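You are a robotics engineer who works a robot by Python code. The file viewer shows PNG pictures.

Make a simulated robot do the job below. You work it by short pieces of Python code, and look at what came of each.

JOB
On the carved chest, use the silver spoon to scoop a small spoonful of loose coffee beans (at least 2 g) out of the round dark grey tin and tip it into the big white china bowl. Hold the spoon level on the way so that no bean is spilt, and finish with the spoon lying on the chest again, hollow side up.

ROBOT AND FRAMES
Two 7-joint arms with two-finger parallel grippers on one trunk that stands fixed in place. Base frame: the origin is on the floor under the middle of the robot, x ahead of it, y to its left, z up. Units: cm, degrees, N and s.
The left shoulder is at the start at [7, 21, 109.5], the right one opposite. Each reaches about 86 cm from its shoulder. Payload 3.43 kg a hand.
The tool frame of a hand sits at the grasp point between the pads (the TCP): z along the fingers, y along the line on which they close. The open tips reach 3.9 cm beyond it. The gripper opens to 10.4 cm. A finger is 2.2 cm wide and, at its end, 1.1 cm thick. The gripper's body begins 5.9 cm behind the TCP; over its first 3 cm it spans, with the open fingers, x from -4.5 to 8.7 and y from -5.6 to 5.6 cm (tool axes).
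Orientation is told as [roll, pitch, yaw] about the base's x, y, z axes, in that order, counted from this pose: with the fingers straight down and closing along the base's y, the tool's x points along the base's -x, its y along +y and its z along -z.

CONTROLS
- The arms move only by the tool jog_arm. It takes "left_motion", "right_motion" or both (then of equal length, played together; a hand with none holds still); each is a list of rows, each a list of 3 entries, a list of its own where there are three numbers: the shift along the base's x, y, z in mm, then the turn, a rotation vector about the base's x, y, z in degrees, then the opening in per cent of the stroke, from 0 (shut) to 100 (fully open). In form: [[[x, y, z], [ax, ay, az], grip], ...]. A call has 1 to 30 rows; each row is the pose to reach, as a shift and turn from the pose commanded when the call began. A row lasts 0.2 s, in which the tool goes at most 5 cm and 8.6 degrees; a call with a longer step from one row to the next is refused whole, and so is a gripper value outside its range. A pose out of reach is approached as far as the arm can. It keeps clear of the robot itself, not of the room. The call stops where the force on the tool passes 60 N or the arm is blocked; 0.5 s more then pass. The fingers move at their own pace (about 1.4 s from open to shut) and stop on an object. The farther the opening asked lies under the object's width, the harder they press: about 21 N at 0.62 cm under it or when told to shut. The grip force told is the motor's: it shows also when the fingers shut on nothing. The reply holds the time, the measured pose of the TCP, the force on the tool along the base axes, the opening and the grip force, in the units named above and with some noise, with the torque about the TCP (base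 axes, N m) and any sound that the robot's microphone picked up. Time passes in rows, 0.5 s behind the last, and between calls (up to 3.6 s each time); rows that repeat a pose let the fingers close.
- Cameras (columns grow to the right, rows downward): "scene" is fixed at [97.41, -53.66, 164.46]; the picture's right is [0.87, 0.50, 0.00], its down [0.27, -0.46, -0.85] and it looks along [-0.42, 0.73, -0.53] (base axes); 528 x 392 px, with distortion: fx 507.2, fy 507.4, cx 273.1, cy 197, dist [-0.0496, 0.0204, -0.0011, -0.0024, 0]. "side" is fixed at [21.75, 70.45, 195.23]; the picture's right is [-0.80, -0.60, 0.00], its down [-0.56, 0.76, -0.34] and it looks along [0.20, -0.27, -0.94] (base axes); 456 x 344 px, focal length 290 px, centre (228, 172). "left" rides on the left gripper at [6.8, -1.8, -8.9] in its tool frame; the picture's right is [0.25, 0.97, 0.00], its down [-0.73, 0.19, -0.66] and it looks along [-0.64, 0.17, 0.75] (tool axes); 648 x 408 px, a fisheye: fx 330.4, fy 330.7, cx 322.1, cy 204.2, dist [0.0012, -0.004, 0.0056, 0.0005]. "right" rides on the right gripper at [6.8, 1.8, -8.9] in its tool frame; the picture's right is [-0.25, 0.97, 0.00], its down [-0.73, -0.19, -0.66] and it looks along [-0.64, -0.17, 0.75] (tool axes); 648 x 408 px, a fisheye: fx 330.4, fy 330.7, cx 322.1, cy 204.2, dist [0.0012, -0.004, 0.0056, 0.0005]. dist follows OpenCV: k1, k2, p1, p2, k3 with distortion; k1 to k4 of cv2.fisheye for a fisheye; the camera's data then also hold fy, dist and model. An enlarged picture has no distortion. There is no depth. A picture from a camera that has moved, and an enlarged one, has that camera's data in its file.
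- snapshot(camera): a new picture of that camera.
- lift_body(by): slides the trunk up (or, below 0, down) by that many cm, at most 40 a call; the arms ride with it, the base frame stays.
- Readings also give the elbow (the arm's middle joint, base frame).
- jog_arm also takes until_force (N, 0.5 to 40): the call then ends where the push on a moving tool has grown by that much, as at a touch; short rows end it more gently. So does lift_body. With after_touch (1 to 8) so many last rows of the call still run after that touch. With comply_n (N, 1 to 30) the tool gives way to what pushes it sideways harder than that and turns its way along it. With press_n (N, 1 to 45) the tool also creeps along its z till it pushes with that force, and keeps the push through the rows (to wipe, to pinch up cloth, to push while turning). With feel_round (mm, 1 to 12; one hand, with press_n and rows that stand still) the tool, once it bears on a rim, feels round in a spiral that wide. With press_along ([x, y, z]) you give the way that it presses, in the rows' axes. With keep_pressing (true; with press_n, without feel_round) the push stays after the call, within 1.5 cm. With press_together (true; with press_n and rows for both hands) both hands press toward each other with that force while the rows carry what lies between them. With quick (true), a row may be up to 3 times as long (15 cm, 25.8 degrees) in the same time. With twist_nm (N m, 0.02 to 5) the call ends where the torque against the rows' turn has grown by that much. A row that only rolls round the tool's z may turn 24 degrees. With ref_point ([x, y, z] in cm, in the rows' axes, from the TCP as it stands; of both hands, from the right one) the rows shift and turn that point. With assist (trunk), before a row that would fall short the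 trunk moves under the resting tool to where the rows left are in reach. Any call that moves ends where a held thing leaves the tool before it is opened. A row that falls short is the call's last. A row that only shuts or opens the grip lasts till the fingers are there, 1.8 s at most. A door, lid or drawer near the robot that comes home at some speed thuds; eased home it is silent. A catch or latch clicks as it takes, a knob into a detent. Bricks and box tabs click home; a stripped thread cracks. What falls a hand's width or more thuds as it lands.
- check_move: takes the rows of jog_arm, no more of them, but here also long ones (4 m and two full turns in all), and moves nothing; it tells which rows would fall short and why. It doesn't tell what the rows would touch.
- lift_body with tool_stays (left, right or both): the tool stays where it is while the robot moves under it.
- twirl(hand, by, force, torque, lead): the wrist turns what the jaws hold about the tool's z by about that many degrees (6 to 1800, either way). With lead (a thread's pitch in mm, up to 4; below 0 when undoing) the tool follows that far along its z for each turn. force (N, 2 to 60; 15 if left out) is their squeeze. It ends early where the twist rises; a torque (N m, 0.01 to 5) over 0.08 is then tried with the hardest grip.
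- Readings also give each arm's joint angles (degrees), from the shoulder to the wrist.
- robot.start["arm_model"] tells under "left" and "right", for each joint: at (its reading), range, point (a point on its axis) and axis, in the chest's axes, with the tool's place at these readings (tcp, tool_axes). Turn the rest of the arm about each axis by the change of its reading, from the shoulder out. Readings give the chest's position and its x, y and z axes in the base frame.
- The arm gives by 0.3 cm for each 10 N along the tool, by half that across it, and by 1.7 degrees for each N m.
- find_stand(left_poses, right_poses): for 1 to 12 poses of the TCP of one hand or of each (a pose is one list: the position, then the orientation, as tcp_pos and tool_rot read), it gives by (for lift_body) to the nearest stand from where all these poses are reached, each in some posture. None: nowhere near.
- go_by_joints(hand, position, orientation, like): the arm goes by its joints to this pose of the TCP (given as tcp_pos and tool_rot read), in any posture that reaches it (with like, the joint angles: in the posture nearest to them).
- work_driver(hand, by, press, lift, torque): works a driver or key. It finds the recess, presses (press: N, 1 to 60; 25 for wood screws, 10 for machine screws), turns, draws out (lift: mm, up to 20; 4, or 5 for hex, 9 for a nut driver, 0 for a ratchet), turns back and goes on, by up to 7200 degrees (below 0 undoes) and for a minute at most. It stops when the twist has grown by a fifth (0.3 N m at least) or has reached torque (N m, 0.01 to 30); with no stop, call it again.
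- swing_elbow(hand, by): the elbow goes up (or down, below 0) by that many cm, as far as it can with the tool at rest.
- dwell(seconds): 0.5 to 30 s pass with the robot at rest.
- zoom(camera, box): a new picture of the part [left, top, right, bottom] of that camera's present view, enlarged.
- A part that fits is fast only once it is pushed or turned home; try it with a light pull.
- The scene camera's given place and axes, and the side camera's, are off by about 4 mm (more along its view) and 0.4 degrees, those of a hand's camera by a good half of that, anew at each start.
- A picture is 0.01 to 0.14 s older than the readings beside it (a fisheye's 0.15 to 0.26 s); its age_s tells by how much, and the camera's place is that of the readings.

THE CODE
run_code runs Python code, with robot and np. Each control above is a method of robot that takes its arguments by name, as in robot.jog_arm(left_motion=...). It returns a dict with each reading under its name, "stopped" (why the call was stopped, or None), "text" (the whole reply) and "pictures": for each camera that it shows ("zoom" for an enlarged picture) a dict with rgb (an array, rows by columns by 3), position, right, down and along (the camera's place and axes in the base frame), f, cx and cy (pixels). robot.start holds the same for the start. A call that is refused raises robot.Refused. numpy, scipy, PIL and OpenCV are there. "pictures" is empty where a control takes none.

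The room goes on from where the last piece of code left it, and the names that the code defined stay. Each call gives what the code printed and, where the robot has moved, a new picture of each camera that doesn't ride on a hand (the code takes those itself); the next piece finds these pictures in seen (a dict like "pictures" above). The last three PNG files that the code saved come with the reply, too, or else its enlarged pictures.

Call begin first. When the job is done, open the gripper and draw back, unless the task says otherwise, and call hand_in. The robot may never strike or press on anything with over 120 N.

Request:
begin()

```text
The code runs in /workdir/runs/start0.
clock: 0.0
left_tcp_pos: [35.7, 50.3, 106.58]
left_tool_rot: [-0.2, 0.0, 0.0]
left_force: [-0.2, 0.3, 0.1]
left_wrist_torque: [-0.01, 0.0, -0.01]
left_opening: 10.4
left_grip_force: 0.2
left_joint angles: [-3.2, 134.7, -0.2, 101.5, -74.4, 42.5, 109.0]
left_elbow: [11.57, 46.0, 134.46]
right_tcp_pos: [44.57, 0.41, 125.23]
right_tool_rot: [0.0, 0.0, 0.0]
right_force: [-0.8, 0.0, -0.1]
right_wrist_torque: [0.0, 0.0, 0.02]
right_opening: 10.4
right_grip_force: 0.1
right_joint angles: [162.9, -14.2, -145.7, 66.8, -58.5, 91.8, 158.2]
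right_elbow: [19.5, -10.33, 141.35]
trunk travel left (down, up): [-59.0, 35.0]
chest position: [0.34, 0.29, 109.8]
chest axes: [[1.0, 0.0004, -0.0027], [-0.0004, 1.0, -0.0023], [0.0027, 0.0023, 1.0]]
at 0 s; pictures: scene, side
```

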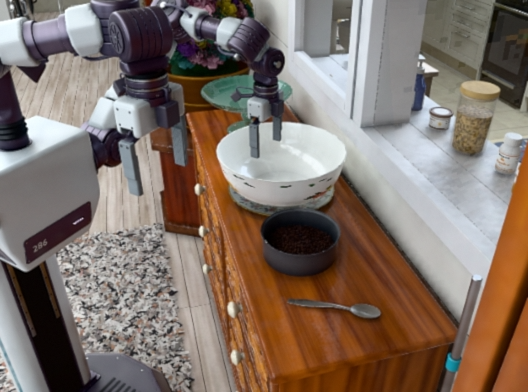

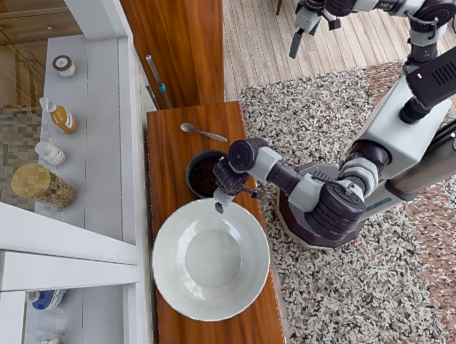

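```python
import numpy as np, cv2
from PIL import Image
print(robot.start.keys())
for k,v in robot.start['pictures'].items():
    print(k,{a:b for a,b in v.items() if a!='rgb'})
print(robot.start['arm_model'])
def save(p,name):
    Image.fromarray(np.asarray(p['rgb']).astype(np.uint8)).save(name)
z1=robot.zoom(camera='scene',box=[240,190,400,340])
print(z1['text'])
z2=robot.zoom(camera='side',box=[150,100,260,210])
r=robot.snapshot(camera='right')
print({a:b for a,b in r['pictures']['right'].items() if a!='rgb'})
save(z1['pictures']['zoom'],'a.png');save(z2['pictures']['zoom'],'b.png');save(r['pictures']['right'],'c.png')
```

```text
dict_keys(['stopped', 'text', 'clock', 'left_tcp_pos', 'left_tool_rot', 'left_force', 'left_wrist_torque', 'left_opening', 'left_grip_force', 'left_joint angles', 'left_elbow', 'right_tcp_pos', 'right_tool_rot', 'right_force', 'right_wrist_torque', 'right_opening', 'right_grip_force', 'right_joint angles', 'right_elbow', 'trunk travel left (down, up)', 'chest position', 'chest axes', 'pictures', 'arm_model'])
scene {'position': array([ 97.41, -53.66, 164.46]), 'right': array([0.8678, 0.4969, 0.    ]), 'down': array([ 0.2651, -0.463 , -0.8457]), 'along': array([-0.4202,  0.7339, -0.5336]), 'f': 507.2, 'cx': 273.1, 'cy': 197.0, 'fy': 507.4, 'dist': array([-0.0496,  0.0204, -0.0011, -0.0024,  0.    ]), 'model': 'radial', 'age_s': 0.123}
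right {'position': array([ 37.8 ,   2.04, 134.23]), 'right': array([ 0.2512,  0.9679, -0.0024]), 'down': array([ 0.7308, -0.188 ,  0.6561]), 'along': array([ 0.6346, -0.1665, -0.7547]), 'f': 330.4, 'cx': 322.1, 'cy': 204.2, 'fy': 330.7, 'dist': array([ 0.0012, -0.004 ,  0.0056,  0.0005]), 'model': 'fisheye', 'age_s': 0.168}
left {'position': array([ 28.94,  48.58, 115.57]), 'right': array([-0.2536,  0.9673, -0.0021]), 'down': array([0.73  , 0.1928, 0.6557]), 'along': array([ 0.6346,  0.1647, -0.7551]), 'f': 330.4, 'cx': 322.1, 'cy': 204.2, 'fy': 330.7, 'dist': array([ 0.0012, -0.004 ,  0.0056,  0.0005]), 'model': 'fisheye', 'age_s': 0.216}
side {'position': array([ 21.75,  70.45, 195.23]), 'right': array([-0.8025, -0.5967,  0.    ]), 'down': array([-0.562 ,  0.7559, -0.3358]), 'along': array([ 0.2004, -0.2695, -0.9419]), 'f': 290.4, 'cx': 228.0, 'cy': 172.0, 'age_s': 0.102}
{'left': {'at': [-3.2, 134.74, -0.17, 101.53, -74.35, 42.54, 108.97], 'range': [[-66.0, 170.0], [-23.0, 147.0], [-147.0, 147.0], [2.0, 144.0], [-84.0, 84.0], [-115.0, 115.0], [-172.0, 172.0]], 'point': [[6.71, 13.63, -0.33], [6.71, 20.7, -0.31], [7.11, 28.25, 7.2], [11.07, 45.87, 24.54], [33.44, 44.87, 22.25], [35.13, 49.73, 16.69], [35.16, 49.74, 11.19]], 'axis': [[0.0, -1.0, -0.0023], [0.9986, 0.0001, -0.0532], [-0.0374, -0.7086, -0.7046], [-0.0407, 0.7056, -0.7075], [-0.2362, -0.6948, -0.6793], [-0.9458, 0.3246, -0.0031], [-0.0044, -0.0032, 1.0]], 'slides': [False, False, False, False, False, False, False], 'tcp': [35.22, 49.79, -3.25], 'tool_axes': [[-1.0, -0.0004, -0.0044], [-0.0005, 1.0, 0.0032], [0.0044, 0.0032, -1.0]]}, 'right': {'at': [162.85, -14.22, -145.69, 66.78, -58.49, 91.83, 158.25], 'range': [[-66.0, 170.0], [-23.0, 147.0], [-147.0, 147.0], [2.0, 144.0], [-84.0, 84.0], [-115.0, 115.0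], [-172.0, 172.0]], 'point': [[6.71, -14.13, -0.39], [6.71, -21.2, -0.41], [9.73, -18.61, 9.48], [19.04, -10.9, 31.41], [36.8, 2.49, 34.95], [43.83, -0.31, 35.22], [43.86, -0.29, 29.73]], 'axis': [[0.0, -1.0, -0.0023], [0.9563, 0.0007, -0.2923], [0.2833, 0.2435, 0.9276], [-0.5983, 0.8008, -0.0275], [-0.0352, 0.0081, 0.9993], [0.3698, 0.9291, 0.0055], [0.0055, 0.0037, -1.0]], 'slides': [False, False, False, False, False, False, False], 'tcp': [43.94, -0.23, 15.28], 'tool_axes': [[-1.0, -0.0009, -0.0055], [-0.0009, 1.0, 0.0037], [0.0055, 0.0037, -1.0]]}}
2.60 times; it has an f, cx and cy of its own
{'position': array([ 37.8 ,   2.04, 134.23]), 'right': array([ 0.2512,  0.9679, -0.0024]), 'down': array([ 0.7308, -0.188 ,  0.6561]), 'along': array([ 0.6346, -0.1665, -0.7547]), 'f': 330.4, 'cx': 322.1, 'cy': 204.2, 'fy': 330.7, 'dist': array([ 0.0012, -0.004 ,  0.0056,  0.0005]), 'model': 'fisheye', 'age_s': 0.168}
at 0 s; pictures: a.png, b.png, c.png
```

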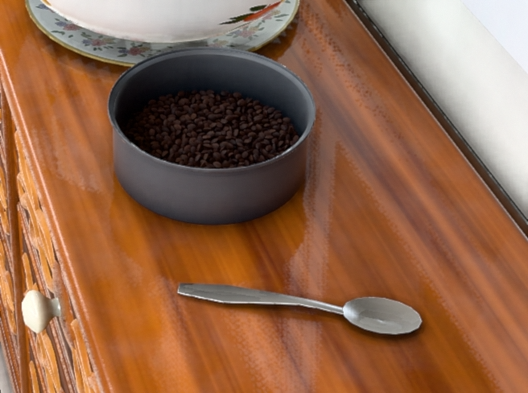

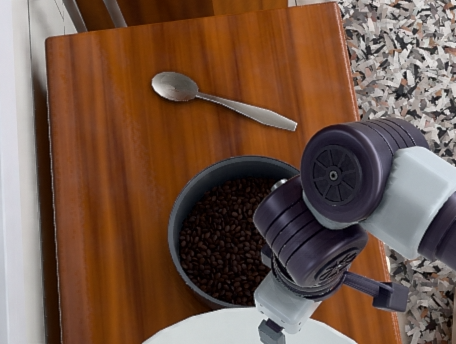

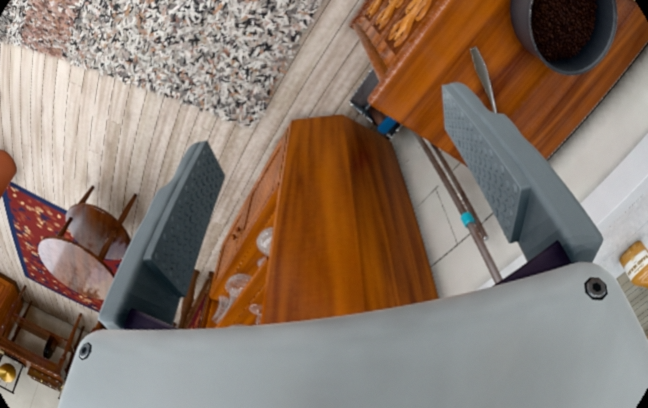

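```python
from scipy.spatial.transform import Rotation as Rot
def ray(p,u,v):
    fx=p['f'];fy=p.get('fy',fx)
    K=np.array([[fx,0,p['cx']],[0,fy,p['cy']],[0,0,1.]])
    pt=np.array([[[u,v]]],float)
    m=p.get('model')
    if m=='fisheye':
        x,y=(u-p['cx'])/fx,(v-p['cy'])/fy
        td=np.hypot(x,y);t=td;k=p['dist']
        for _ in range(20): t=td/(1+k[0]*t**2+k[1]*t**4+k[2]*t**6+k[3]*t**8)
        d=np.array([np.sin(t)*x/max(td,1e-9),np.sin(t)*y/max(td,1e-9),np.cos(t)])
    elif m=='radial':
        x,y=cv2.undistortPoints(pt,K,np.array(p['dist']))[0,0]; d=np.array([x,y,1])
    else:
        d=np.array([(u-p['cx'])/fx,(v-p['cy'])/fy,1])
    w=d[0]*np.array(p['right'])+d[1]*np.array(p['down'])+d[2]*np.array(p['along'])
    return np.array(p['position'],float),w/np.linalg.norm(w)
def proj(p,X):
    X=np.atleast_2d(X)-p['position']
    c=np.stack([X@p['right'],X@p['down'],X@p['along']],1)
    fx=p['f'];fy=p.get('fy',fx);m=p.get('model')
    if m=='fisheye':
        r=np.hypot(c[:,0],c[:,1]);t=np.arctan2(r,c[:,2]);k=p['dist']
        td=t*(1+k[0]*t**2+k[1]*t**4+k[2]*t**6+k[3]*t**8)
        x=td*c[:,0]/r;y=td*c[:,1]/r
    else:
        x=c[:,0]/c[:,2];y=c[:,1]/c[:,2]
        if m=='radial':
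            k1,k2,p1,p2,k3=p['dist'];r2=x*x+y*y;s=1+k1*r2+k2*r2**2+k3*r2**3
            x,y=x*s+2*p1*x*y+p2*(r2+2*x*x),y*s+p1*(r2+2*y*y)+2*p2*x*y
    return np.stack([fx*x+p['cx'],fy*y+p['cy']],1)
def tri(*obs):
    A=np.zeros((3,3));b=np.zeros(3);rs=[]
    for p,u,v in obs:
        o,d=ray(p,u,v);M=np.eye(3)-np.outer(d,d);A+=M;b+=M@o;rs.append((o,M))
    X=np.linalg.solve(A,b)
    return X.round(2),[round(float(np.linalg.norm(M@(X-o))),2) for o,M in rs]
def onz(p,u,v,z):
    o,d=ray(p,u,v);return o+d*(z-o[2])/d[2]
Z1=z1['pictures']['zoom'];Z2=z2['pictures']['zoom'];R0=r['pictures']['right']
print({a:b for a,b in Z1.items() if a!='rgb'})
print('handle end',tri((Z1,178,289),(Z2,296,126)))
print('tip',tri((Z1,421,321),(Z2,152,81)))
print('neck',tri((Z1,343,311),(Z2,197,94)))
S=robot.start['pictures']['scene'];D=robot.start['pictures']['side']
print('corner',tri((S,457,333),(D,147,112)), tri((S,272,380),(D,238,101)))
print(r['text'])
L0=robot.snapshot(camera='left')['pictures']['left'];save(L0,'a.png')
z3=robot.zoom(camera='scene',box=[190,90,370,230])['pictures']['zoom'];save(z3,'b.png')
z4=robot.zoom(camera='side',box=[130,170,300,335])['pictures']['zoom'];save(z4,'c.png')
```

```text
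{'position': array([ 97.41, -53.66, 164.46]), 'right': array([0.8678, 0.4969, 0.    ]), 'down': array([ 0.2651, -0.463 , -0.8457]), 'along': array([-0.4202,  0.7339, -0.5336]), 'f': 1316.4, 'cx': 140.5, 'cy': 18.2, 'age_s': 0.123}
handle end (array([55.99, 25.47, 78.64]), [0.08, 0.08])
tip (array([76.85, 32.27, 79.03]), [0.14, 0.14])
neck (array([70.34, 30.03, 78.99]), [0.13, 0.13])
corner (array([94.13, 35.69, 78.27]), [0.05, 0.05]) (array([63.98,  5.1 , 77.26]), [0.38, 0.38])
taken
at 0 s; pictures: a.png, b.png, c.png
```

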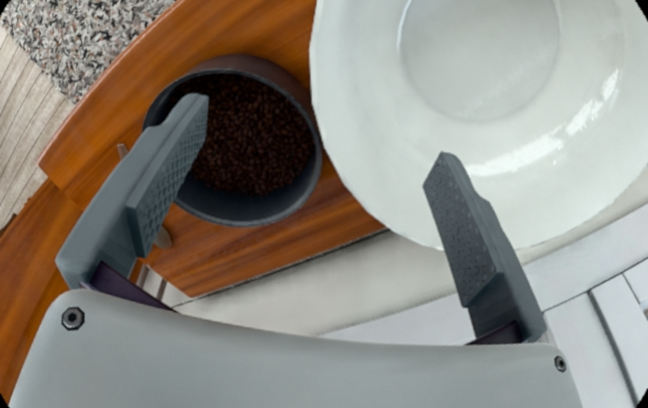

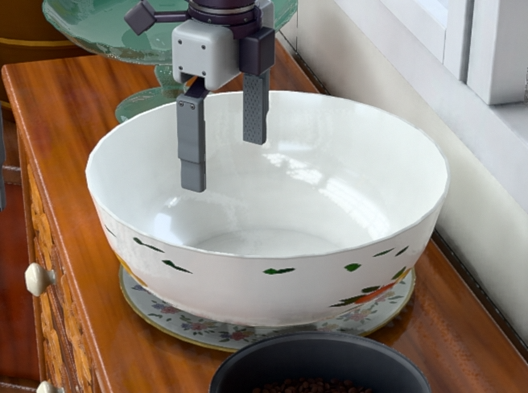

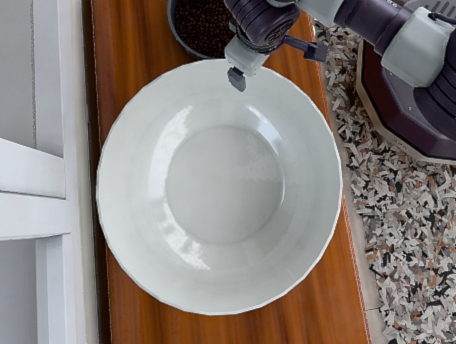

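```python
from scipy.optimize import least_squares
def fitc(obs,x0):
    def f(x):
        o=[]
        for p,pts in obs:
            for u,v in pts:
                X=onz(p,u,v,x[2]);o.append(np.hypot(X[0]-x[0],X[1]-x[1])-x[3])
        return o
    s=least_squares(f,x0);return s.x.round(2),np.round(s.fun,2)
print('tin',fitc([(Z1,[(108,105),(200,48),(315,110),(210,172),(140,152),(290,152),(140,62),(280,66)]),(Z2,[(168,230),(245,156),(190,182),(185,277),(290,166),(220,303)]),(L0,[(322,155),(250,226),(232,55),(185,210),(300,207),(290,78)])],[55,42,86,10]))
print('bowl',fitc([(z3,[(85,172),(450,170),(270,258),(280,90),(140,236),(400,235),(130,119),(400,115)]),(z4,[(96,190),(343,185),(220,315),(200,60),(130,100),(310,272),(132,275),(305,97)])],[35,65,92,20]))
print('bowl bottom', fitc([(z4,[(166,185),(284,185),(225,125),(225,244)]),(L0,[(400,40),(480,121),(561,40)])],[35,65,80,10]))
for name,uv in dict(c1=(46,37),c2=(336,3),e1=(400,320),e2=(61,343)).items(): print(name,onz(Z2,*uv,78).round(1))
```

```text
tin (array([49.7 , 43.46, 85.88, 10.54]), array([-0.4 , -0.01,  0.22,  0.11, -0.27,  0.18, -0.1 ,  0.07, -0.03,
       -0.19, -0.18, -0.34, -0.34, -0.3 , -0.4 ,  0.22,  0.72,  0.42,
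        0.03,  0.6 ]))
bowl (array([30.28, 68.78, 93.88, 19.95]), array([ 0.01, -0.01,  0.09,  0.36,  0.45,  0.35, -0.07,  0.5 , -0.21,
        0.05, -0.08, -0.1 , -0.21,  0.  , -0.56, -0.59]))
bowl bottom (array([30.13, 68.53, 79.69, 10.68]), array([ 0.07,  0.2 , -0.28, -0.14,  0.05,  0.16, -0.06]))
c1 [94.5 35.6 78. ]
c2 [63.5  5.3 78. ]
e1 [28.1 39.7 78. ]
e2 [62.  68.7 78. ]
at 0 s; pictures: none, as the robot has not moved
```

```python
R00=np.diag([-1.,1,-1])
def RM(rpy): return Rot.from_euler('xyz',rpy,degrees=True)
last={'r':robot.start}
def state(h,r=None):
    r=r or last['r']
    return np.array(r[h+'_tcp_pos'],float),RM(r[h+'_tool_rot'])
grip={'left':100,'right':100}
cmd={h:state(h) for h in ('left','right')}
def show(r,h='left'):
    print('t',r['clock'],'pos',r[h+'_tcp_pos'],'rot',r[h+'_tool_rot'],'F',r[h+'_force'],'T',r[h+'_wrist_torque'],'open',r[h+'_opening'],'gf',r[h+'_grip_force'],'q',r[h+'_joint angles'],'elb',r[h+'_elbow'],'stop',r['stopped'])
def rows_for(h,poses,g=None):
    p0,r0=cmd[h];g=grip[h] if g is None else g
    return [[((p-p0)*10).tolist(),(r*r0.inv()).as_rotvec(degrees=True).tolist(),g] for p,r in poses]
def interp(a,b,step=3.0,astep=6.0,n=None,ease=False):
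    (p0,r0),(p1,r1)=a,b
    rv=(r1*r0.inv()).as_rotvec()
    k=1.5 if ease else 1
    n=n or int(max(1,np.ceil(k*np.linalg.norm(p1-p0)/step),np.ceil(k*np.degrees(np.linalg.norm(rv))/astep)))
    ts=np.arange(1,n+1)/n
    if ease: ts=ts*ts*(3-2*ts)
    return [(p0+(p1-p0)*t,Rot.from_rotvec(rv*t)*r0) for t in ts]
def play(h,poses,g=None,quiet=False,**kw):
    if g is not None: grip[h]=g
    for i in range(0,len(poses),30):
        ch=poses[i:i+30]
        r=robot.jog_arm(**{h+'_motion':rows_for(h,ch)},**kw);last['r']=r
        if r['stopped']:
            cmd[h]=state(h);print(r['text']);break
        cmd[h]=ch[-1]
        if np.linalg.norm(state(h)[0]-cmd[h][0])>0.6: print('OFF',r['text'])
    if not quiet: show(r,h)
    for l in r['text'].split('\n'):
        if 'sound' in l.lower() or 'short' in l.lower(): print(l)
    return r
def move(h,pos,rpy=None,step=3.0,astep=6.0,g=None,ease=False,**kw):
    r1=cmd[h][1] if rpy is None else (rpy if isinstance(rpy,Rot) else RM(rpy))
    return play(h,interp(cmd[h],(np.array(pos,float),r1),step,astep,ease=ease),g,**kw)
def check(h,poses):
    r=robot.check_move(**{h+'_motion':rows_for(h,[(np.array(p,float),q if isinstance(q,Rot) else RM(q)) for p,q in poses])});print(r['text'])
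def snap(c,name=None):
    p=robot.snapshot(camera=c)['pictures'][c]
    if name: save(p,name)
    return p
def zoom(c,box,name=None):
    p=robot.zoom(camera=c,box=[int(b) for b in box])['pictures']['zoom']
    if name: save(p,name)
    return p
check('left',[([50,35,104],[0,0,10]),([64,28,95],[0,0,18]),([60,27,82],[0,-25,18])])
```

```text
left hand would fall short: row 2, 3 (row 2: joint 2, 5 at its end (1 is at the shoulder); short by 10.3 cm and 5.0 degrees; another posture of the arm reaches the last pose; with assist the robot looks for a place from which the rows are in reach)
at 0 s; pictures: scene, side
```

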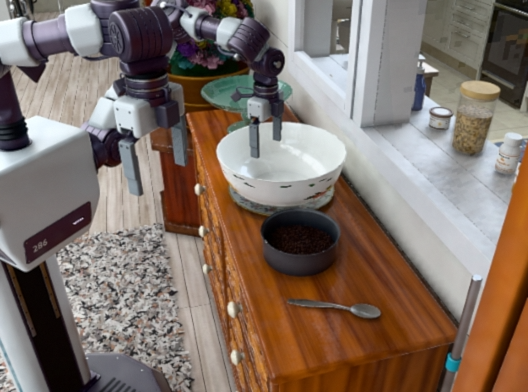

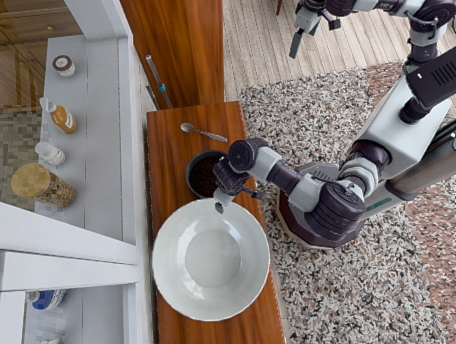

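```python
AM=robot.start['arm_model']
def fk(h,q,chest=None,full=False):
    m=AM[h];chest=np.array(last['r']['chest position'] if chest is None else chest,float)
    Rm=np.eye(3);t=np.zeros(3);pts=[]
    for i in range(7):
        a=np.array(m['axis'][i]);a/=np.linalg.norm(a);p=np.array(m['point'][i])
        pts.append(Rm@p+t+chest)
        Ri=Rot.from_rotvec(a*np.radians(q[i]-m['at'][i])).as_matrix()
        t=t+Rm@(p-Ri@p);Rm=Rm@Ri
    P=Rm@np.array(m['tcp'])+t+chest
    T=Rm@np.array(m['tool_axes']).T
    if full: return P,T,np.array(pts)
    return P,T
def ik(h,pos,rot,q0,chest=None,w=0.002,qref=None):
    Rt=rot.as_matrix()@R00;rg=np.array(AM[h]['range']);mid=rg.mean(1);half=(rg[:,1]-rg[:,0])/2
    def f(q):
        P,T=fk(h,q,chest)
        e=Rot.from_matrix(T@Rt.T).as_rotvec(degrees=True)
        return np.r_[P-pos,e*0.5,0.3*((q-mid)/half)**3,w*(q-(q0 if qref is None else qref))]
    s=least_squares(f,np.clip(q0,rg[:,0]+1,rg[:,1]-1),bounds=(rg[:,0],rg[:,1]),max_nfev=60)
    return s.x,np.linalg.norm(s.fun[:6])
rng=np.random.default_rng(0)
rg=np.array(AM['left']['range'])
sols=[]
for i in range(30):
    q,e=ik('left',np.array([60,27,81.]),RM([0,-25,18]),rng.uniform(rg[:,0],rg[:,1]),w=0)
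    if e<0.3 and not any(np.abs(q-s).max()<10 for s in sols):
        sols.append(q);print(q.round(),round(e,2),fk('left',q,full=True)[2][3].round())
```

```text
[ 112.  -23.  138.  100.   35.   -7. -146.] 0.01 [ 39.   9. 120.]
[  32.   11.   -9.  101.   15. -109.   10.] 0.0 [28. 27. 81.]
[  96.   39. -108.   96.  -69.  -21.  163.] 0.01 [ 36.  41. 112.]
at 0 s; pictures: none, as the robot has not moved
```

```python
keys=[([60,27,95],[0,0,18]),([60,27,81],[0,-25,18]),([50,30,95],[0,-25,30]),([40,35,93],[0,25,40]),([43,37,90],[0,-25,40]),([36,45,101],[0,-25,60]),([30,55,100],[0,-25,80]),([30,60,93],[0,30,80])]
for dz in (0,12,24):
  for q0 in ([32,11,-9,101,15,-109,10],[96,39,-108,96,-69,-21,163],[60,60,-60,100,0,-60,60]):
    print('dz',dz)
    q=np.array(q0,float);ch=np.array([0.34,0.29,109.8+dz])
    for p,e in keys:
        q,er=ik('left',np.array(p,float),RM(e),q,ch)
        print('  ',q.round(),round(er,2),fk('left',q,ch,full=True)[2][3].round())
```

```text
dz 0
   [  90.    0.  -25.    2.   83. -115.  -65.] 5.72 [ 43.  20. 112.]
   [  36.   19.  -24.   99.   44. -111.   -5.] 0.01 [29. 31. 83.]
   [  26.   12.    3.  125.    0. -115.   23.] 10.19 [25. 29. 80.]
   [  19.    2.   27.  111.    0. -115.   15.] 28.21 [21. 24. 77.]
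   [  70.  -23.  106.  144.  -84. -115.    2.] 6.98 [39. 10. 97.]
   [  73.   -9.  101.  144.  -84. -115.   10.] 13.83 [41. 19. 99.]
   [  72.    7.  105.  144.  -84. -115.   14.] 13.0 [40. 28. 98.]
   [  81.   62.   17.    2.    0. -115.   19.] 12.08 [ 23.  53. 110.]
dz 0
   [ 120.   24. -130.   69.  -74.   35.  149.] 0.0 [ 37.  33. 124.]
   [  98.   39. -111.   96.  -67.  -20.  164.] 0.01 [ 36.  41. 113.]
   [ 119.   51. -108.  111.  -84.   -2.  172.] 5.46 [ 29.  47. 121.]
   [ 131.   53. -136.  101.  -79.   45.  168.] 0.0 [ 26.  48. 123.]
   [ 116.   72. -109.  123.  -84.  -10.  172.] 7.08 [ 20.  54. 115.]
   [ 158.   63. -147.  109.  -84.   10.  172.] 11.05 [ 16.  52. 125.]
   [ 148.   71. -147.   89.  -84.   -2.  172.] 16.27 [ 16.  54. 119.]
   [ 127.   75. -147.   61.  -84.   44.  151.] 10.58 [ 17.  55. 114.]
dz 0
   [  90.    0.  -25.    2.   83. -115.  -65.] 5.72 [ 43.  20. 112.]
   [  36.   19.  -24.   99.   44. -111.   -5.] 0.01 [29. 31. 83.]
   [  26.   12.    3.  125.    0. -115.   23.] 10.19 [25. 29. 80.]
   [  19.    2.   27.  111.   -0. -115.   15.] 28.21 [21. 24. 77.]
   [  70.  -23.  106.  144.  -84. -115.    2.] 6.98 [39. 10. 97.]
   [  73.   -9.  101.  144.  -84. -115.   10.] 13.83 [41. 19. 99.]
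   [  72.    7.  105.  144.  -84. -115.   14.] 13.0 [40. 28. 98.]
   [  81.   62.   17.    2.    0. -115.   19.] 12.08 [ 23.  53. 110.]
dz 12
   [  48.    5.    4.   71.    0. -115.   11.] 5.51 [ 35.  24. 100.]
   [ 22.   7.  -3.  91.   3. -90.  17.] 0.0 [23. 25. 90.]
   [  18.   12.    1.  122.    0. -115.   27.] 2.86 [21. 29. 90.]
   [  17.    2.   28.   99.    0. -115.   14.] 19.85 [20. 24. 88.]
   [   6.   13.   13.  129.    0. -115.   27.] 0.59 [14. 30. 88.]
   [  36.   81.  -74.  144.   84. -115.   44.] 6.39 [ 13.  56. 115.]
   [ 107.   99. -147.  144.   84. -115.   52.] 7.24 [  4.  56. 118.]
   [ 170.  147. -147.  101.   57. -115.   -5.] 24.77 [ 5. 42. 93.]
dz 12
   [ 103.   28. -120.   70.  -72.   19.  150.] 0.0 [ 39.  35. 128.]
   [ 73.  38. -94.  85. -61. -33. 148.] 0.0 [ 35.  41. 113.]
   [ 86.  54. -88. 113. -84. -24. 172.] 4.56 [ 30.  48. 120.]
   [ 105.   58. -122.   98.  -76.   30.  167.] 0.0 [ 28.  50. 126.]
   [ 57.  69. -64. 121. -84. -35. 172.] 4.83 [ 21.  53. 114.]
   [ 19.  95. -13. 124. -84. -11. 172.] 9.18 [  9.  56. 125.]
   [ 69. 104. -67. 115. -84. -13. 172.] 8.59 [  2.  56. 125.]
   [-45. 112.  -7.  67. -54.  62. 161.] 0.01 [ 18.  54. 129.]
dz 12
   [  48.    5.    4.   71.    0. -115.   11.] 5.51 [ 35.  24. 100.]
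   [ 22.   7.  -3.  91.   3. -90.  17.] 0.0 [23. 25. 90.]
   [  18.   12.    1.  122.    0. -115.   27.] 2.86 [21. 29. 90.]
   [  17.    2.   28.   99.    0. -115.   14.] 19.85 [20. 24. 88.]
   [   6.   13.   13.  129.    0. -115.   27.] 0.59 [14. 30. 88.]
   [  36.   81.  -74.  144.   84. -115.   44.] 6.39 [ 13.  56. 115.]
   [ 107.   99. -147.  144.   84. -115.   52.] 7.24 [  4.  56. 118.]
   [ 170.  147. -147.  101.   57. -115.   -5.] 24.77 [ 5. 42. 93.]
dz 24
   [  38.    5.   -0.   72.   13. -111.    3.] 0.0 [ 31.  24. 107.]
   [ 20.   7.  -5.  71.   2. -68.  20.] 0.0 [ 22.  25. 101.]
   [  10.   16.   -7.  113.   10. -101.   28.] 0.0 [ 16.  30. 100.]
   [  19.    4.   29.   83.    0. -115.   12.] 10.76 [ 21.  25. 101.]
   [ -4.  15.   6. 115.   6. -93.  31.] 0.0 [ 8. 30. 99.]
   [  -2.   16.   26.  131.    1. -115.   36.] 0.58 [  9.  32. 100.]
   [  -5.   21.   39.  123.    5. -114.   39.] 0.01 [  7.  35. 101.]
   [  49.   48.   20.    2.   81. -115.  -59.] 0.16 [ 26.  48. 121.]
dz 24
   [  86.   27. -110.   59.  -69.    8.  142.] 0.0 [ 40.  34. 130.]
   [ 54.  33. -82.  66. -43. -38. 123.] 0.0 [ 33.  38. 115.]
   [ 60.  48. -74. 106. -84. -45. 172.] 0.98 [ 30.  45. 121.]
   [  80.   55. -107.   86.  -72.   20.  159.] 0.0 [ 29.  48. 129.]
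   [ 36.  56. -54. 110. -84. -55. 172.] 0.18 [ 21.  49. 117.]
   [ -4.  74.  -2. 122. -84. -39. 172.] 6.46 [  9.  55. 124.]
   [-37.  70.  34. 113. -84. -39. 172.] 5.75 [  3.  55. 123.]
   [  72.   67. -124.   38.  -72.   57.  139.] 0.02 [ 22.  53. 127.]
dz 24
   [  38.    4.    3.   72.    5. -110.    8.] 0.0 [ 31.  24. 107.]
   [ 20.   8.  -6.  72.  -1. -68.  24.] 0.0 [ 22.  26. 102.]
   [  10.   15.   -6.  113.    8. -101.   29.] 0.0 [ 16.  30. 100.]
   [  19.    4.   29.   83.    0. -115.   12.] 10.76 [ 21.  25. 101.]
   [ -4.  15.   6. 115.   6. -93.  31.] 0.0 [ 8. 30. 99.]
   [  -2.   16.   26.  131.    1. -115.   36.] 0.58 [  9.  32. 100.]
   [  -5.   21.   39.  123.    5. -114.   39.] 0.01 [  7.  35. 101.]
   [  49.   48.   20.    2.   81. -115.  -59.] 0.16 [ 26.  48. 121.]
at 0 s; pictures: none, as the robot has not moved
```

```python
keys=[([62,28,95],[0,0,18]),([60,27,81],[0,-30,18]),([50,30,95],[0,-30,30]),([39,36,93],[0,15,35]),([43,38,90],[0,-20,35]),([36,45,101],[0,-30,60]),([30,55,100],[0,-30,80]),([30,60,92],[0,-20,80]),([30,62,93],[0,20,80])]
for dz in (25,33):
  for q0 in ([32,11,-9,101,15,-109,10],):
    print('dz',dz)
    q=np.array(q0,float);ch=np.array([0.34,0.29,109.8+dz])
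    for p,e in keys:
        q,er=ik('left',np.array(p,float),RM(e),q,ch)
        print('  ',q.round(),round(er,2),fk('left',q,ch,full=True)[2][3].round())
print(robot.find_stand(left_poses=[list(p)+list(e) for p,e in keys])['text'])
```

```text
dz 25
   [  41.    5.    1.   64.   12. -105.    2.] 0.0 [ 33.  24. 110.]
   [ 18.   8.  -9.  72.   5. -61.  22.] 0.0 [ 21.  26. 102.]
   [  8.  20. -13. 114.  11. -95.  35.] 0.0 [ 14.  33. 102.]
   [  10.    3.   27.   99.    0. -115.    8.] 7.42 [ 16.  24. 100.]
   [ -0.   8.  14. 112.  10. -95.  12.] 0.0 [10. 27. 99.]
   [  -8.   24.   17.  132.    7. -110.   43.] 0.01 [  6.  36. 102.]
   [ -12.   24.   33.  124.    9. -108.   46.] 0.01 [  3.  37. 103.]
   [ -1.  17.  46. 103.   7. -98.  28.] 0.0 [  9.  33. 101.]
   [  23.   34.   60.   56.    0. -115.   15.] 2.95 [ 20.  43. 109.]
dz 33
   [ 40.   4.   5.  50.   4. -91.   7.] 0.0 [ 32.  24. 118.]
   [ 22.   7. -12.  49.   4. -43.  26.] 0.0 [ 23.  25. 111.]
   [  4.  19. -16. 102.  14. -80.  34.] 0.0 [ 12.  32. 109.]
   [  11.    4.   28.   90.    0. -115.    7.] 1.24 [ 17.  25. 108.]
   [ -2.   6.  17.  99.  -1. -80.  21.] 0.0 [  9.  26. 107.]
   [-14.  23.  13. 122.   5. -94.  51.] 0.0 [  2.  35. 110.]
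   [-16.  22.  27. 114.  10. -93.  51.] 0.0 [  1.  36. 111.]
   [ -2.  14.  46.  91.  -3. -83.  38.] 0.0 [  8.  32. 109.]
   [  21.   31.   64.   51.   -7. -107.   20.] 0.0 [ 19.  42. 116.]
by: 20.0
at 0 s; pictures: scene, side
```

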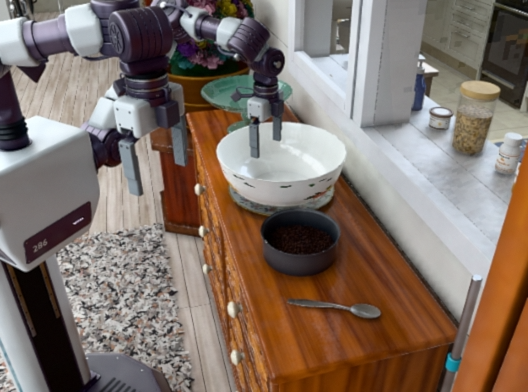

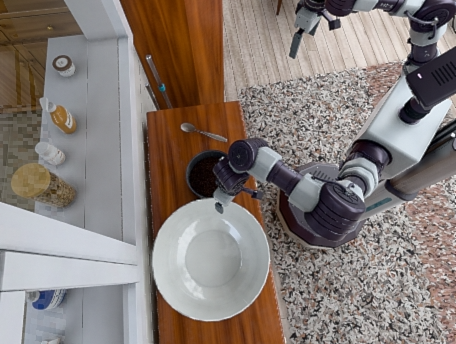

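```python
r=robot.lift_body(by=32);last['r']=r;print(r['text'])
cmd={h:state(h) for h in ('left','right')}
qa=np.array(r['left_joint angles'])
for tgt,e in (([52,35,122],[0,-30,18]),([50,42,128],[0,-40,30])):
    qb,er=ik('left',np.array(tgt,float),RM(e),np.array([30,10,0,90,0,-90,20.]));print(qb.round(),er)
    for t in np.linspace(0,1,9):
        P,T,pts=fk('left',qa+(qb-qa)*t,full=True);print(P.round(),pts[3].round(),pts[5].round())
```

```text
clock: 4.4
left_tcp_pos: [35.91, 50.26, 138.44]
left_tool_rot: [-0.2, 0.0, 0.0]
left_force: [1.0, 0.1, -0.6]
left_wrist_torque: [0.01, 0.01, -0.04]
left_opening: 10.4
left_grip_force: 0.0
left_joint angles: [-3.2, 134.8, -0.2, 101.6, -74.2, 42.6, 109.1]
left_elbow: [11.63, 46.38, 166.19]
right_tcp_pos: [44.61, 0.38, 157.24]
right_tool_rot: [-0.1, 0.1, 0.0]
right_force: [-0.9, -0.8, -0.3]
right_wrist_torque: [0.02, 0.0, 0.01]
right_opening: 10.4
right_grip_force: 0.1
right_joint angles: [162.9, -14.2, -145.8, 66.9, -58.1, 91.9, 158.5]
right_elbow: [19.14, -10.61, 173.23]
trunk travel left (down, up): [-91.0, 3.0]
chest position: [0.48, 0.31, 141.89]
chest axes: [[1.0, 0.0, -0.0026], [0.0, 1.0, -0.0021], [0.0026, 0.0021, 1.0]]
[  27.    8.   15.  122.    0. -115.    1.] 3.6858974016776047
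[ 36.  50. 139.] [ 12.  46. 166.] [ 36.  50. 159.]
[ 42.  52. 133.] [ 10.  52. 159.] [ 36.  52. 152.]
[ 49.  51. 131.] [ 10.  56. 150.] [ 37.  52. 147.]
[ 55.  51. 132.] [ 10.  56. 141.] [ 38.  50. 142.]
[ 58.  51. 134.] [ 12.  55. 132.] [ 39.  47. 139.]
[ 59.  51. 133.] [ 15.  51. 124.] [ 41.  44. 137.]
[ 57.  50. 130.] [ 19.  44. 117.] [ 42.  40. 136.]
[ 56.  45. 125.] [ 23.  36. 113.] [ 42.  36. 136.]
[ 53.  35. 120.] [ 26.  27. 112.] [ 42.  32. 136.]
[  29.   16.   19.  127.    0. -115.    7.] 3.313715339908989
[ 36.  50. 139.] [ 12.  46. 166.] [ 36.  50. 159.]
[ 42.  52. 134.] [ 10.  52. 160.] [ 36.  52. 153.]
[ 49.  51. 133.] [  9.  55. 151.] [ 36.  51. 148.]
[ 55.  50. 136.] [ 10.  57. 143.] [ 37.  49. 145.]
[ 58.  51. 139.] [ 12.  56. 134.] [ 38.  47. 143.]
[ 57.  52. 140.] [ 15.  52. 127.] [ 39.  44. 141.]
[ 55.  53. 138.] [ 19.  47. 120.] [ 39.  41. 141.]
[ 53.  50. 132.] [ 22.  40. 116.] [ 39.  39. 141.]
[ 51.  43. 126.] [ 26.  32. 113.] [ 39.  36. 140.]
at 4 s; pictures: scene, side
```

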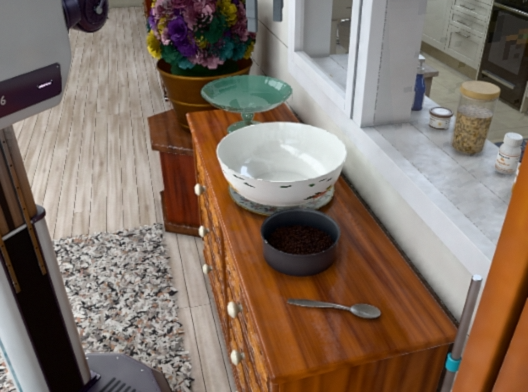

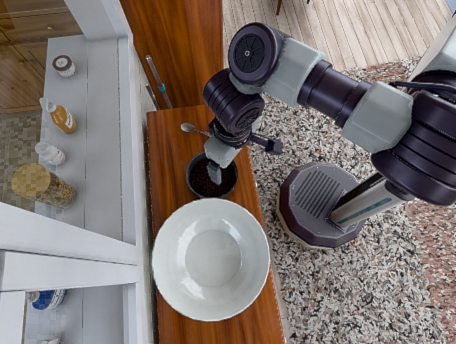

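```python
tgt=[50,28,112];e=[0,-32,18]
qb,er=ik('left',np.array(tgt,float),RM(e),np.array([30,10,0,90,0,-90,20.]));print(qb.round(),er)
for t in np.linspace(0,1,9):
    P,T,pts=fk('left',qa+(qb-qa)*t,full=True);print(P.round(),pts[3].round(),pts[5].round())
r=robot.go_by_joints(hand='left',position=tgt,orientation=e,like=qb.tolist());last['r']=r;print(r['text'])
cmd['left']=(np.array(tgt,float),RM(e))
snap('left','a.png');
```

```text
[  14.   15.   -6.  126.   11. -109.   16.] 0.006535500065932222
[ 36.  50. 139.] [ 12.  46. 166.] [ 36.  50. 159.]
[ 41.  52. 132.] [ 11.  52. 159.] [ 36.  52. 151.]
[ 47.  51. 127.] [ 10.  55. 151.] [ 37.  52. 143.]
[ 53.  49. 124.] [ 10.  57. 142.] [ 37.  49. 137.]
[ 56.  47. 123.] [ 11.  55. 133.] [ 38.  45. 132.]
[ 57.  45. 122.] [ 13.  52. 124.] [ 39.  40. 129.]
[ 56.  42. 119.] [ 14.  46. 117.] [ 40.  35. 128.]
[ 54.  37. 115.] [ 16.  39. 112.] [ 40.  30. 128.]
[ 50.  28. 112.] [ 18.  30. 109.] [ 40.  25. 129.]
clock: 9.2
left_tcp_pos: [50.01, 27.97, 112.07]
left_tool_rot: [0.2, -31.8, 17.9]
left_force: [0.7, -0.9, 0.8]
left_wrist_torque: [0.01, 0.02, 0.01]
left_opening: 10.4
left_grip_force: 0.2
left_joint angles: [17.4, 28.0, -23.4, 126.2, 34.0, -109.8, 12.5]
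left_elbow: [19.2, 36.65, 111.88]
right_tcp_pos: [44.62, 0.39, 157.29]
right_tool_rot: [-0.1, 0.1, 0.0]
right_force: [-0.2, -0.2, -0.3]
right_wrist_torque: [0.03, -0.01, 0.0]
right_opening: 10.4
right_grip_force: 0.1
right_joint angles: [163.0, -14.3, -145.7, 66.9, -58.1, 91.9, 158.6]
right_elbow: [19.49, -10.5, 173.12]
trunk travel left (down, up): [-91.0, 3.0]
chest position: [0.48, 0.26, 141.88]
chest axes: [[1.0, 0.0, -0.0031], [0.0, 1.0, -0.0014], [0.0031, 0.0014, 1.0]]
at 9 s; pictures: scene, side, a.png
```

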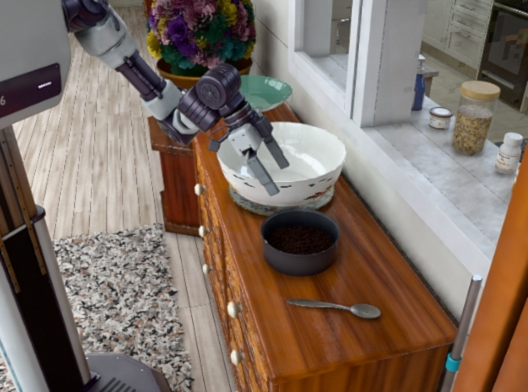

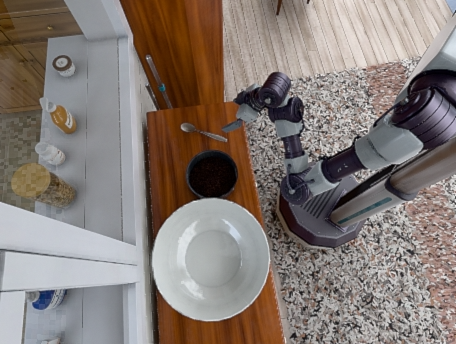

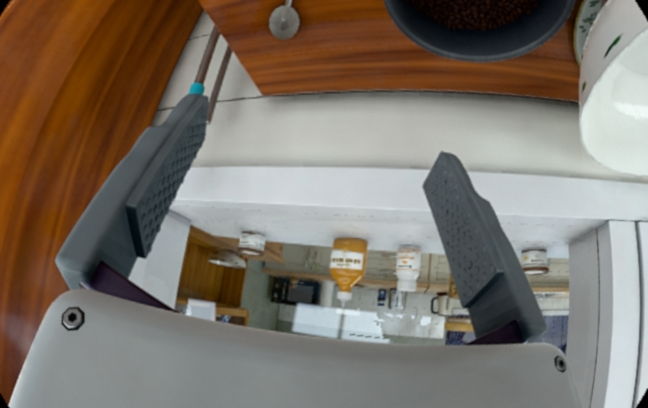

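```python
A1=zoom('scene',[280,285,390,335],'a.png')
A2=zoom('side',[172,112,236,152],'b.png')
check('left',[([58,26,100],[0,-15,18]),([61,27,91],[0,0,18])])
move('left',[58,26,100],[0,-15,18]);move('left',[61,27,91],[0,0,18])
L1=snap('left','c.png')
```

```text
every row is in reach
t 11.3 pos [58.12, 26.02, 100.07] rot [0.0, -15.1, 17.9] F [0.0, -0.2, 0.4] T [0.02, 0.0, -0.02] open 10.4 gf 0.1 q [25.5, 7.7, -11.4, 87.1, 34.6, -98.7, -7.2] elb [25.01, 25.19, 110.92] stop None
t 13.2 pos [60.88, 27.09, 91.07] rot [0.3, 0.1, 18.1] F [0.5, 0.3, -0.8] T [0.01, 0.01, 0.04] open 10.4 gf 0.0 q [39.5, 1.1, 4.2, 46.2, 24.8, -85.2, -10.6] elb [31.92, 21.76, 116.29] stop None
at 13 s; pictures: scene, side, a.png, b.png, c.png
```

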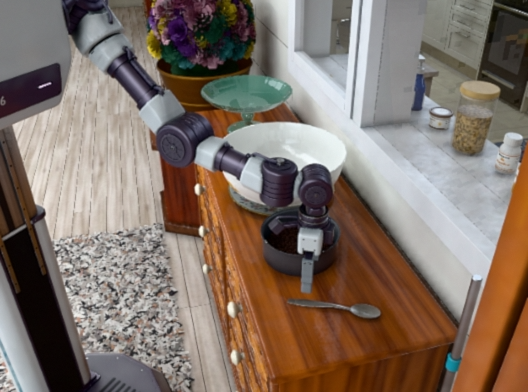

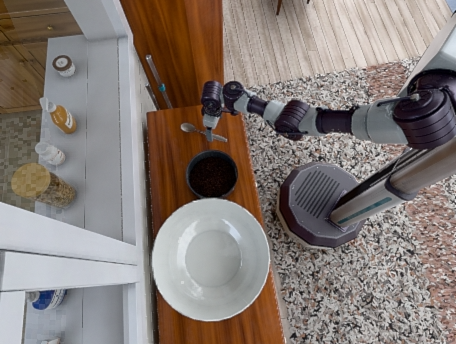

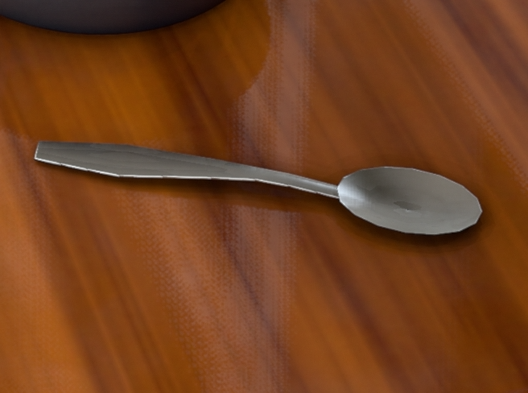

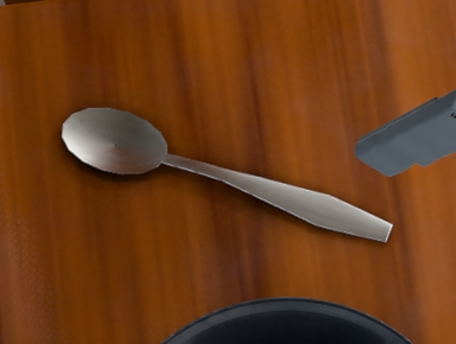

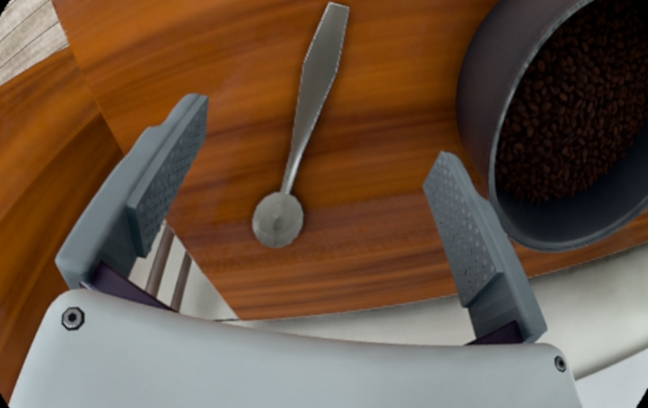

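```python
B1=zoom('left',[240,0,400,140],'a.png')
B2=zoom('left',[210,130,370,260],'b.png')
A3=zoom('scene',[282,288,340,322],'c.png')
for p in (B1,B2,A3): print({a:b for a,b in p.items() if a!='rgb'},p['rgb'].shape)
```

```text
{'position': array([55.12, 23.24, 99.89]), 'right': array([-0.5394,  0.842 ,  0.0038]), 'down': array([0.6372, 0.4052, 0.6556]), 'along': array([ 0.5505,  0.356 , -0.7551]), 'f': 1135.8, 'cx': 332.7, 'cy': 848.8, 'age_s': 0.237} (648, 648, 3)
{'position': array([55.12, 23.24, 99.89]), 'right': array([-0.5394,  0.842 ,  0.0038]), 'down': array([0.6372, 0.4052, 0.6556]), 'along': array([ 0.5505,  0.356 , -0.7551]), 'f': 1276.8, 'cx': 458.4, 'cy': 362.3, 'age_s': 0.237} (648, 648, 3)
{'position': array([ 97.41, -53.66, 164.46]), 'right': array([0.8678, 0.4969, 0.    ]), 'down': array([ 0.2651, -0.463 , -0.8457]), 'along': array([-0.4202,  0.7339, -0.5336]), 'f': 4586.9, 'cx': -81.3, 'cy': -784.2, 'age_s': 0.111} (393, 528, 3)
at 13 s; pictures: a.png, b.png, c.png
```

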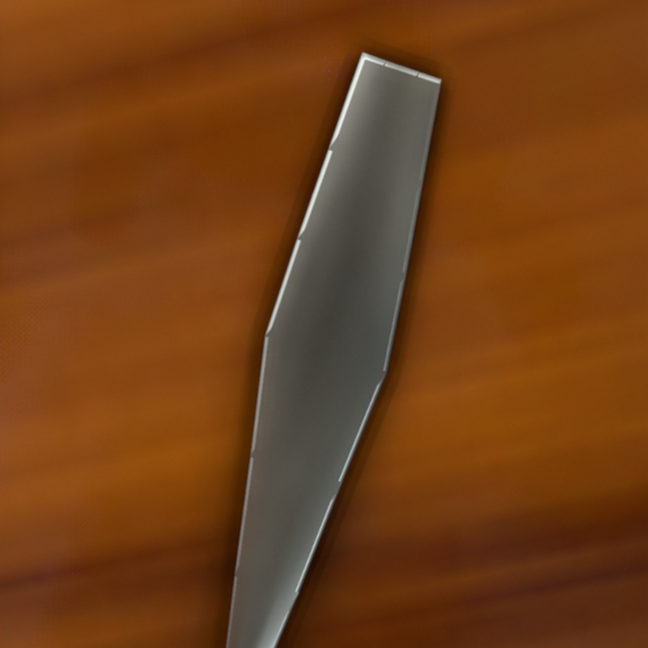

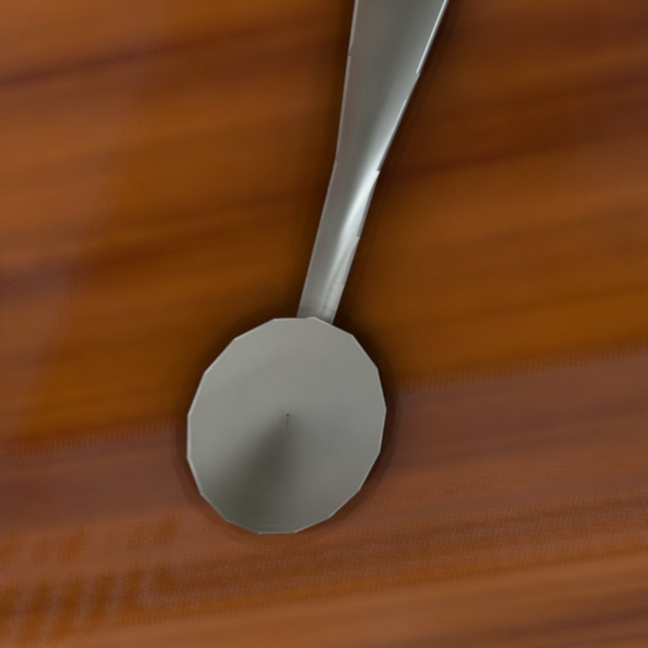

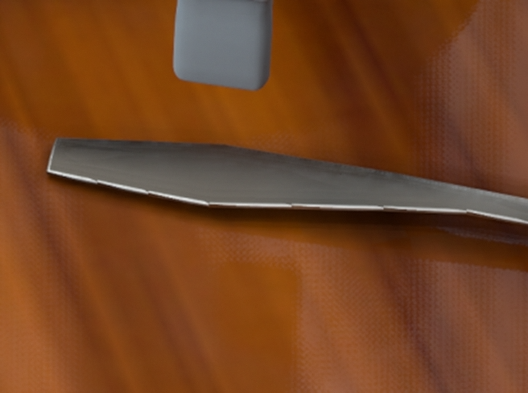

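```python
P={}
P['endR']=tri((B1,362,54),(A3,48,172),(A2,393,224))
P['endL']=tri((B1,441,79),(A3,56,139),(A2,387,242))
P['wideR']=tri((B1,266,335),(A3,209,204),(A2,329,195))
P['wideL']=tri((B1,386,374),(A3,226,145),(A2,317,225))
P['bendR']=tri((B2,336,163),(A3,467,210),(A2,224,169))
P['bendL']=tri((B2,379,171),(A1,262,168),(A2,221,180))
P['neck']=tri((B2,316,318),(A1,338,190),(A2,165,159))
P['tip']=tri((B2,258,533),(A1,482,211),(A2,62,131))
P['bottom']=tri((B2,287,414),(A1,404,207),(A2,116,146))
for k,v in P.items(): print(k,v)
print(onz(B2,187,432,79.0),onz(B2,386,415,79.0))
for k,uv in dict(endR=(362,54),endL=(441,79),wR=(266,335),wL=(386,374)).items(): print(k,onz(B1,*uv,P['wideR'][0][2] if k[0]=='w' else P['endR'][0][2]).round(2))
```

```text
endR (array([56.36, 24.93, 78.7 ]), [0.35, 0.09, 0.31])
endL (array([55.94, 26.14, 78.66]), [0.37, 0.1, 0.32])
wideR (array([60.65, 25.76, 78.99]), [0.31, 0.05, 0.29])
wideL (array([60.05, 27.89, 78.99]), [0.33, 0.07, 0.33])
bendR (array([66.77, 28.38, 79.54]), [0.28, 0.04, 0.26])
bendL (array([66.59, 29.17, 79.47]), [0.23, 0.18, 0.33])
neck (array([70.41, 29.94, 79.24]), [0.31, 0.09, 0.35])
tip (array([77.  , 32.1 , 79.17]), [0.45, 0.12, 0.48])
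bottom (array([73.56, 30.88, 78.83]), [0.3, 0.05, 0.3])
[75.42465411 29.0169292  79.        ] [72.54288027 32.56203717 79.        ]
endR [56.7  24.88 78.7 ]
endL [56.31 26.1  78.7 ]
wR [60.96 25.69 78.99]
wL [60.38 27.83 78.99]
at 13 s; pictures: none, as the robot has not moved
```

```python
T1=zoom('scene',[255,202,345,280],'a.png')
T2=zoom('side',[180,146,244,202],'b.png')
TIN=np.array([49.7,43.46]);BOWL=np.array([30.3,68.8])
def spoonpose(b,yaw,pitch,lean=0,roll=0):
    # b: centre of the spoon's bowl; pitch>0: bowl down
    Rs=RM([roll,pitch,yaw]);Rt=Rs*RM([0,-lean,0])
    g=np.array(b,float)-Rs.apply([13.7,0,0.1])
    return g-Rt.apply([0,0,-3.4]),Rt
qn=np.array(last['r']['left_joint angles'])
for lean in (0,10):
  for yaw in (50,70,90,110):
    d=np.array([np.cos(np.radians(yaw)),np.sin(np.radians(yaw))])
    ks=[(np.array([60.5,26.8,82.2]),RM([0,-lean,18])),spoonpose([*TIN,95],yaw,0,lean),spoonpose([*(TIN-2*d),86],yaw,35,lean),spoonpose([*(TIN+5*d),81],yaw,20,lean),spoonpose([*(TIN+5*d),98],yaw,0,lean),spoonpose([*BOWL,98],120,0,lean),spoonpose([*BOWL,86],135,0,lean),spoonpose([*BOWL,84],135,55,lean)]
    print(lean,yaw,end=' ');check('left',ks)
```

```text
0 50 left hand would fall short: row 1, 2, 3, 4, 5, 6, 8 (row 1: the arm is stretched; short by 1.2 cm and 0.0 degrees; the last pose is in reach with the trunk moved by -15.0 cm; with assist the robot looks for a place from which the rows are in reach)
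0 70 left hand would fall short: row 1, 2, 3, 4, 5, 6, 8 (row 1: the arm is stretched; short by 1.2 cm and 0.0 degrees; the last pose is in reach with the trunk moved by -15.0 cm; with assist the robot looks for a place from which the rows are in reach)
0 90 left hand would fall short: row 1, 8 (row 1: the arm is stretched; short by 1.2 cm and 0.0 degrees; the last pose is in reach with the trunk moved by -15.0 cm; with assist the robot looks for a place from which the rows are in reach)
0 110 left hand would fall short: row 1, 8 (row 1: the arm is stretched; short by 1.2 cm and 0.0 degrees; the last pose is in reach with the trunk moved by -15.0 cm; with assist the robot looks for a place from which the rows are in reach)
10 50 left hand would fall short: row 3, 4 (row 3: joint 6 at its end (1 is at the shoulder); short by 2.3 cm and 29.0 degrees; another posture of the arm reaches the last pose; with assist the robot looks for a place from which the rows are in reach)
10 70 left hand would fall short: row 3, 5, 6 (row 3: joint 6 at its end (1 is at the shoulder); short by 2.1 cm and 27.0 degrees; another posture of the arm reaches the last pose; with assist the robot looks for a place from which the rows are in reach)
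10 90 left hand would fall short: row 3, 5, 6 (row 3: joint 6 at its end (1 is at the shoulder); short by 0.6 cm and 7.0 degrees; another posture of the arm reaches the last pose; with assist the robot looks for a place from which the rows are in reach)
10 110 left hand would fall short: row 8 (row 8: joint 3 at its end (1 is at the shoulder); short by 4.9 cm and 27.0 degrees; another posture of the arm reaches the last pose; with assist the robot looks for a place from which the rows are in reach)
at 13 s; pictures: scene, side, a.png, b.png
```

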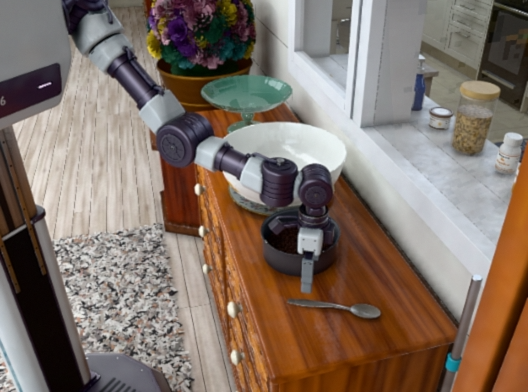

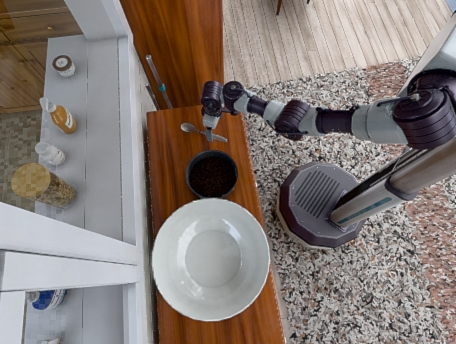

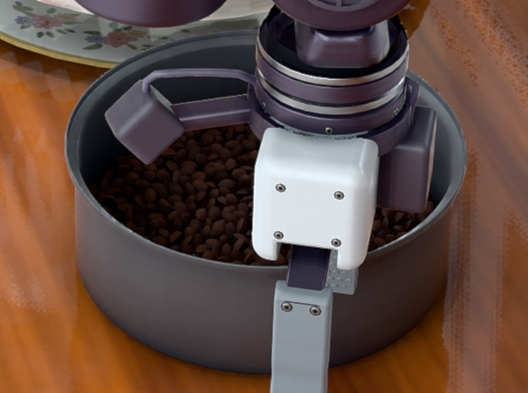

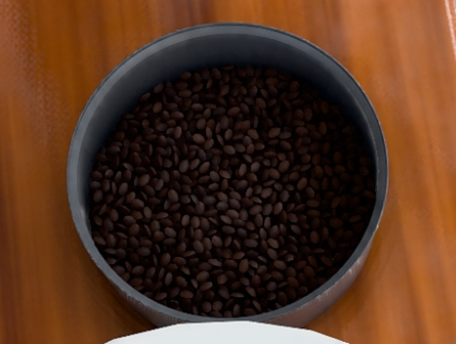

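```python
print('tin outer',fitc([(T1,[(65,145),(467,158),(100,78),(170,38),(440,100)]),(T2,[(67,175),(225,22),(388,165),(110,75),(335,62),(100,265),(350,262)]),(Z1,[(108,105),(200,47),(315,110),(210,173)])],[50,43,86,10]))
print('tin inner',fitc([(T1,[(70,145),(462,158),(270,267),(150,244),(400,240)]),(T2,[(72,175),(225,27),(383,165),(225,319)])],[50,43,86,10]))
for p,pts in ((Z1,[(205,91),(150,100),(270,105),(295,128)]),(T2,[(230,66),(150,92),(100,150),(310,85),(355,125)])):
    for uv in pts:
        print([round(float(np.linalg.norm(onz(p,*uv,z)[:2]-TIN)),1) for z in (80,81,82,83)])
```

```text
tin outer (array([49.86, 43.56, 85.97, 10.45]), array([-0.1 ,  0.18, -0.05,  0.44, -0.05, -0.14, -0.07,  0.07, -0.27,
       -0.15, -0.21, -0.24, -0.13,  0.14,  0.11,  0.48]))
tin inner (array([49.92, 43.51, 85.75, 10.13]), array([-0.01,  0.21, -0.1 ,  0.04,  0.06, -0.14, -0.1 ,  0.09, -0.06]))
[10.8, 9.4, 8.0, 6.6]
[10.8, 9.7, 8.6, 7.7]
[10.9, 9.8, 8.8, 7.9]
[10.4, 9.7, 9.3, 9.0]
[9.7, 9.3, 8.9, 8.5]
[9.8, 9.4, 9.0, 8.6]
[9.9, 9.6, 9.4, 9.1]
[9.8, 9.4, 9.1, 8.8]
[9.8, 9.6, 9.4, 9.2]
at 13 s; pictures: none, as the robot has not moved
```

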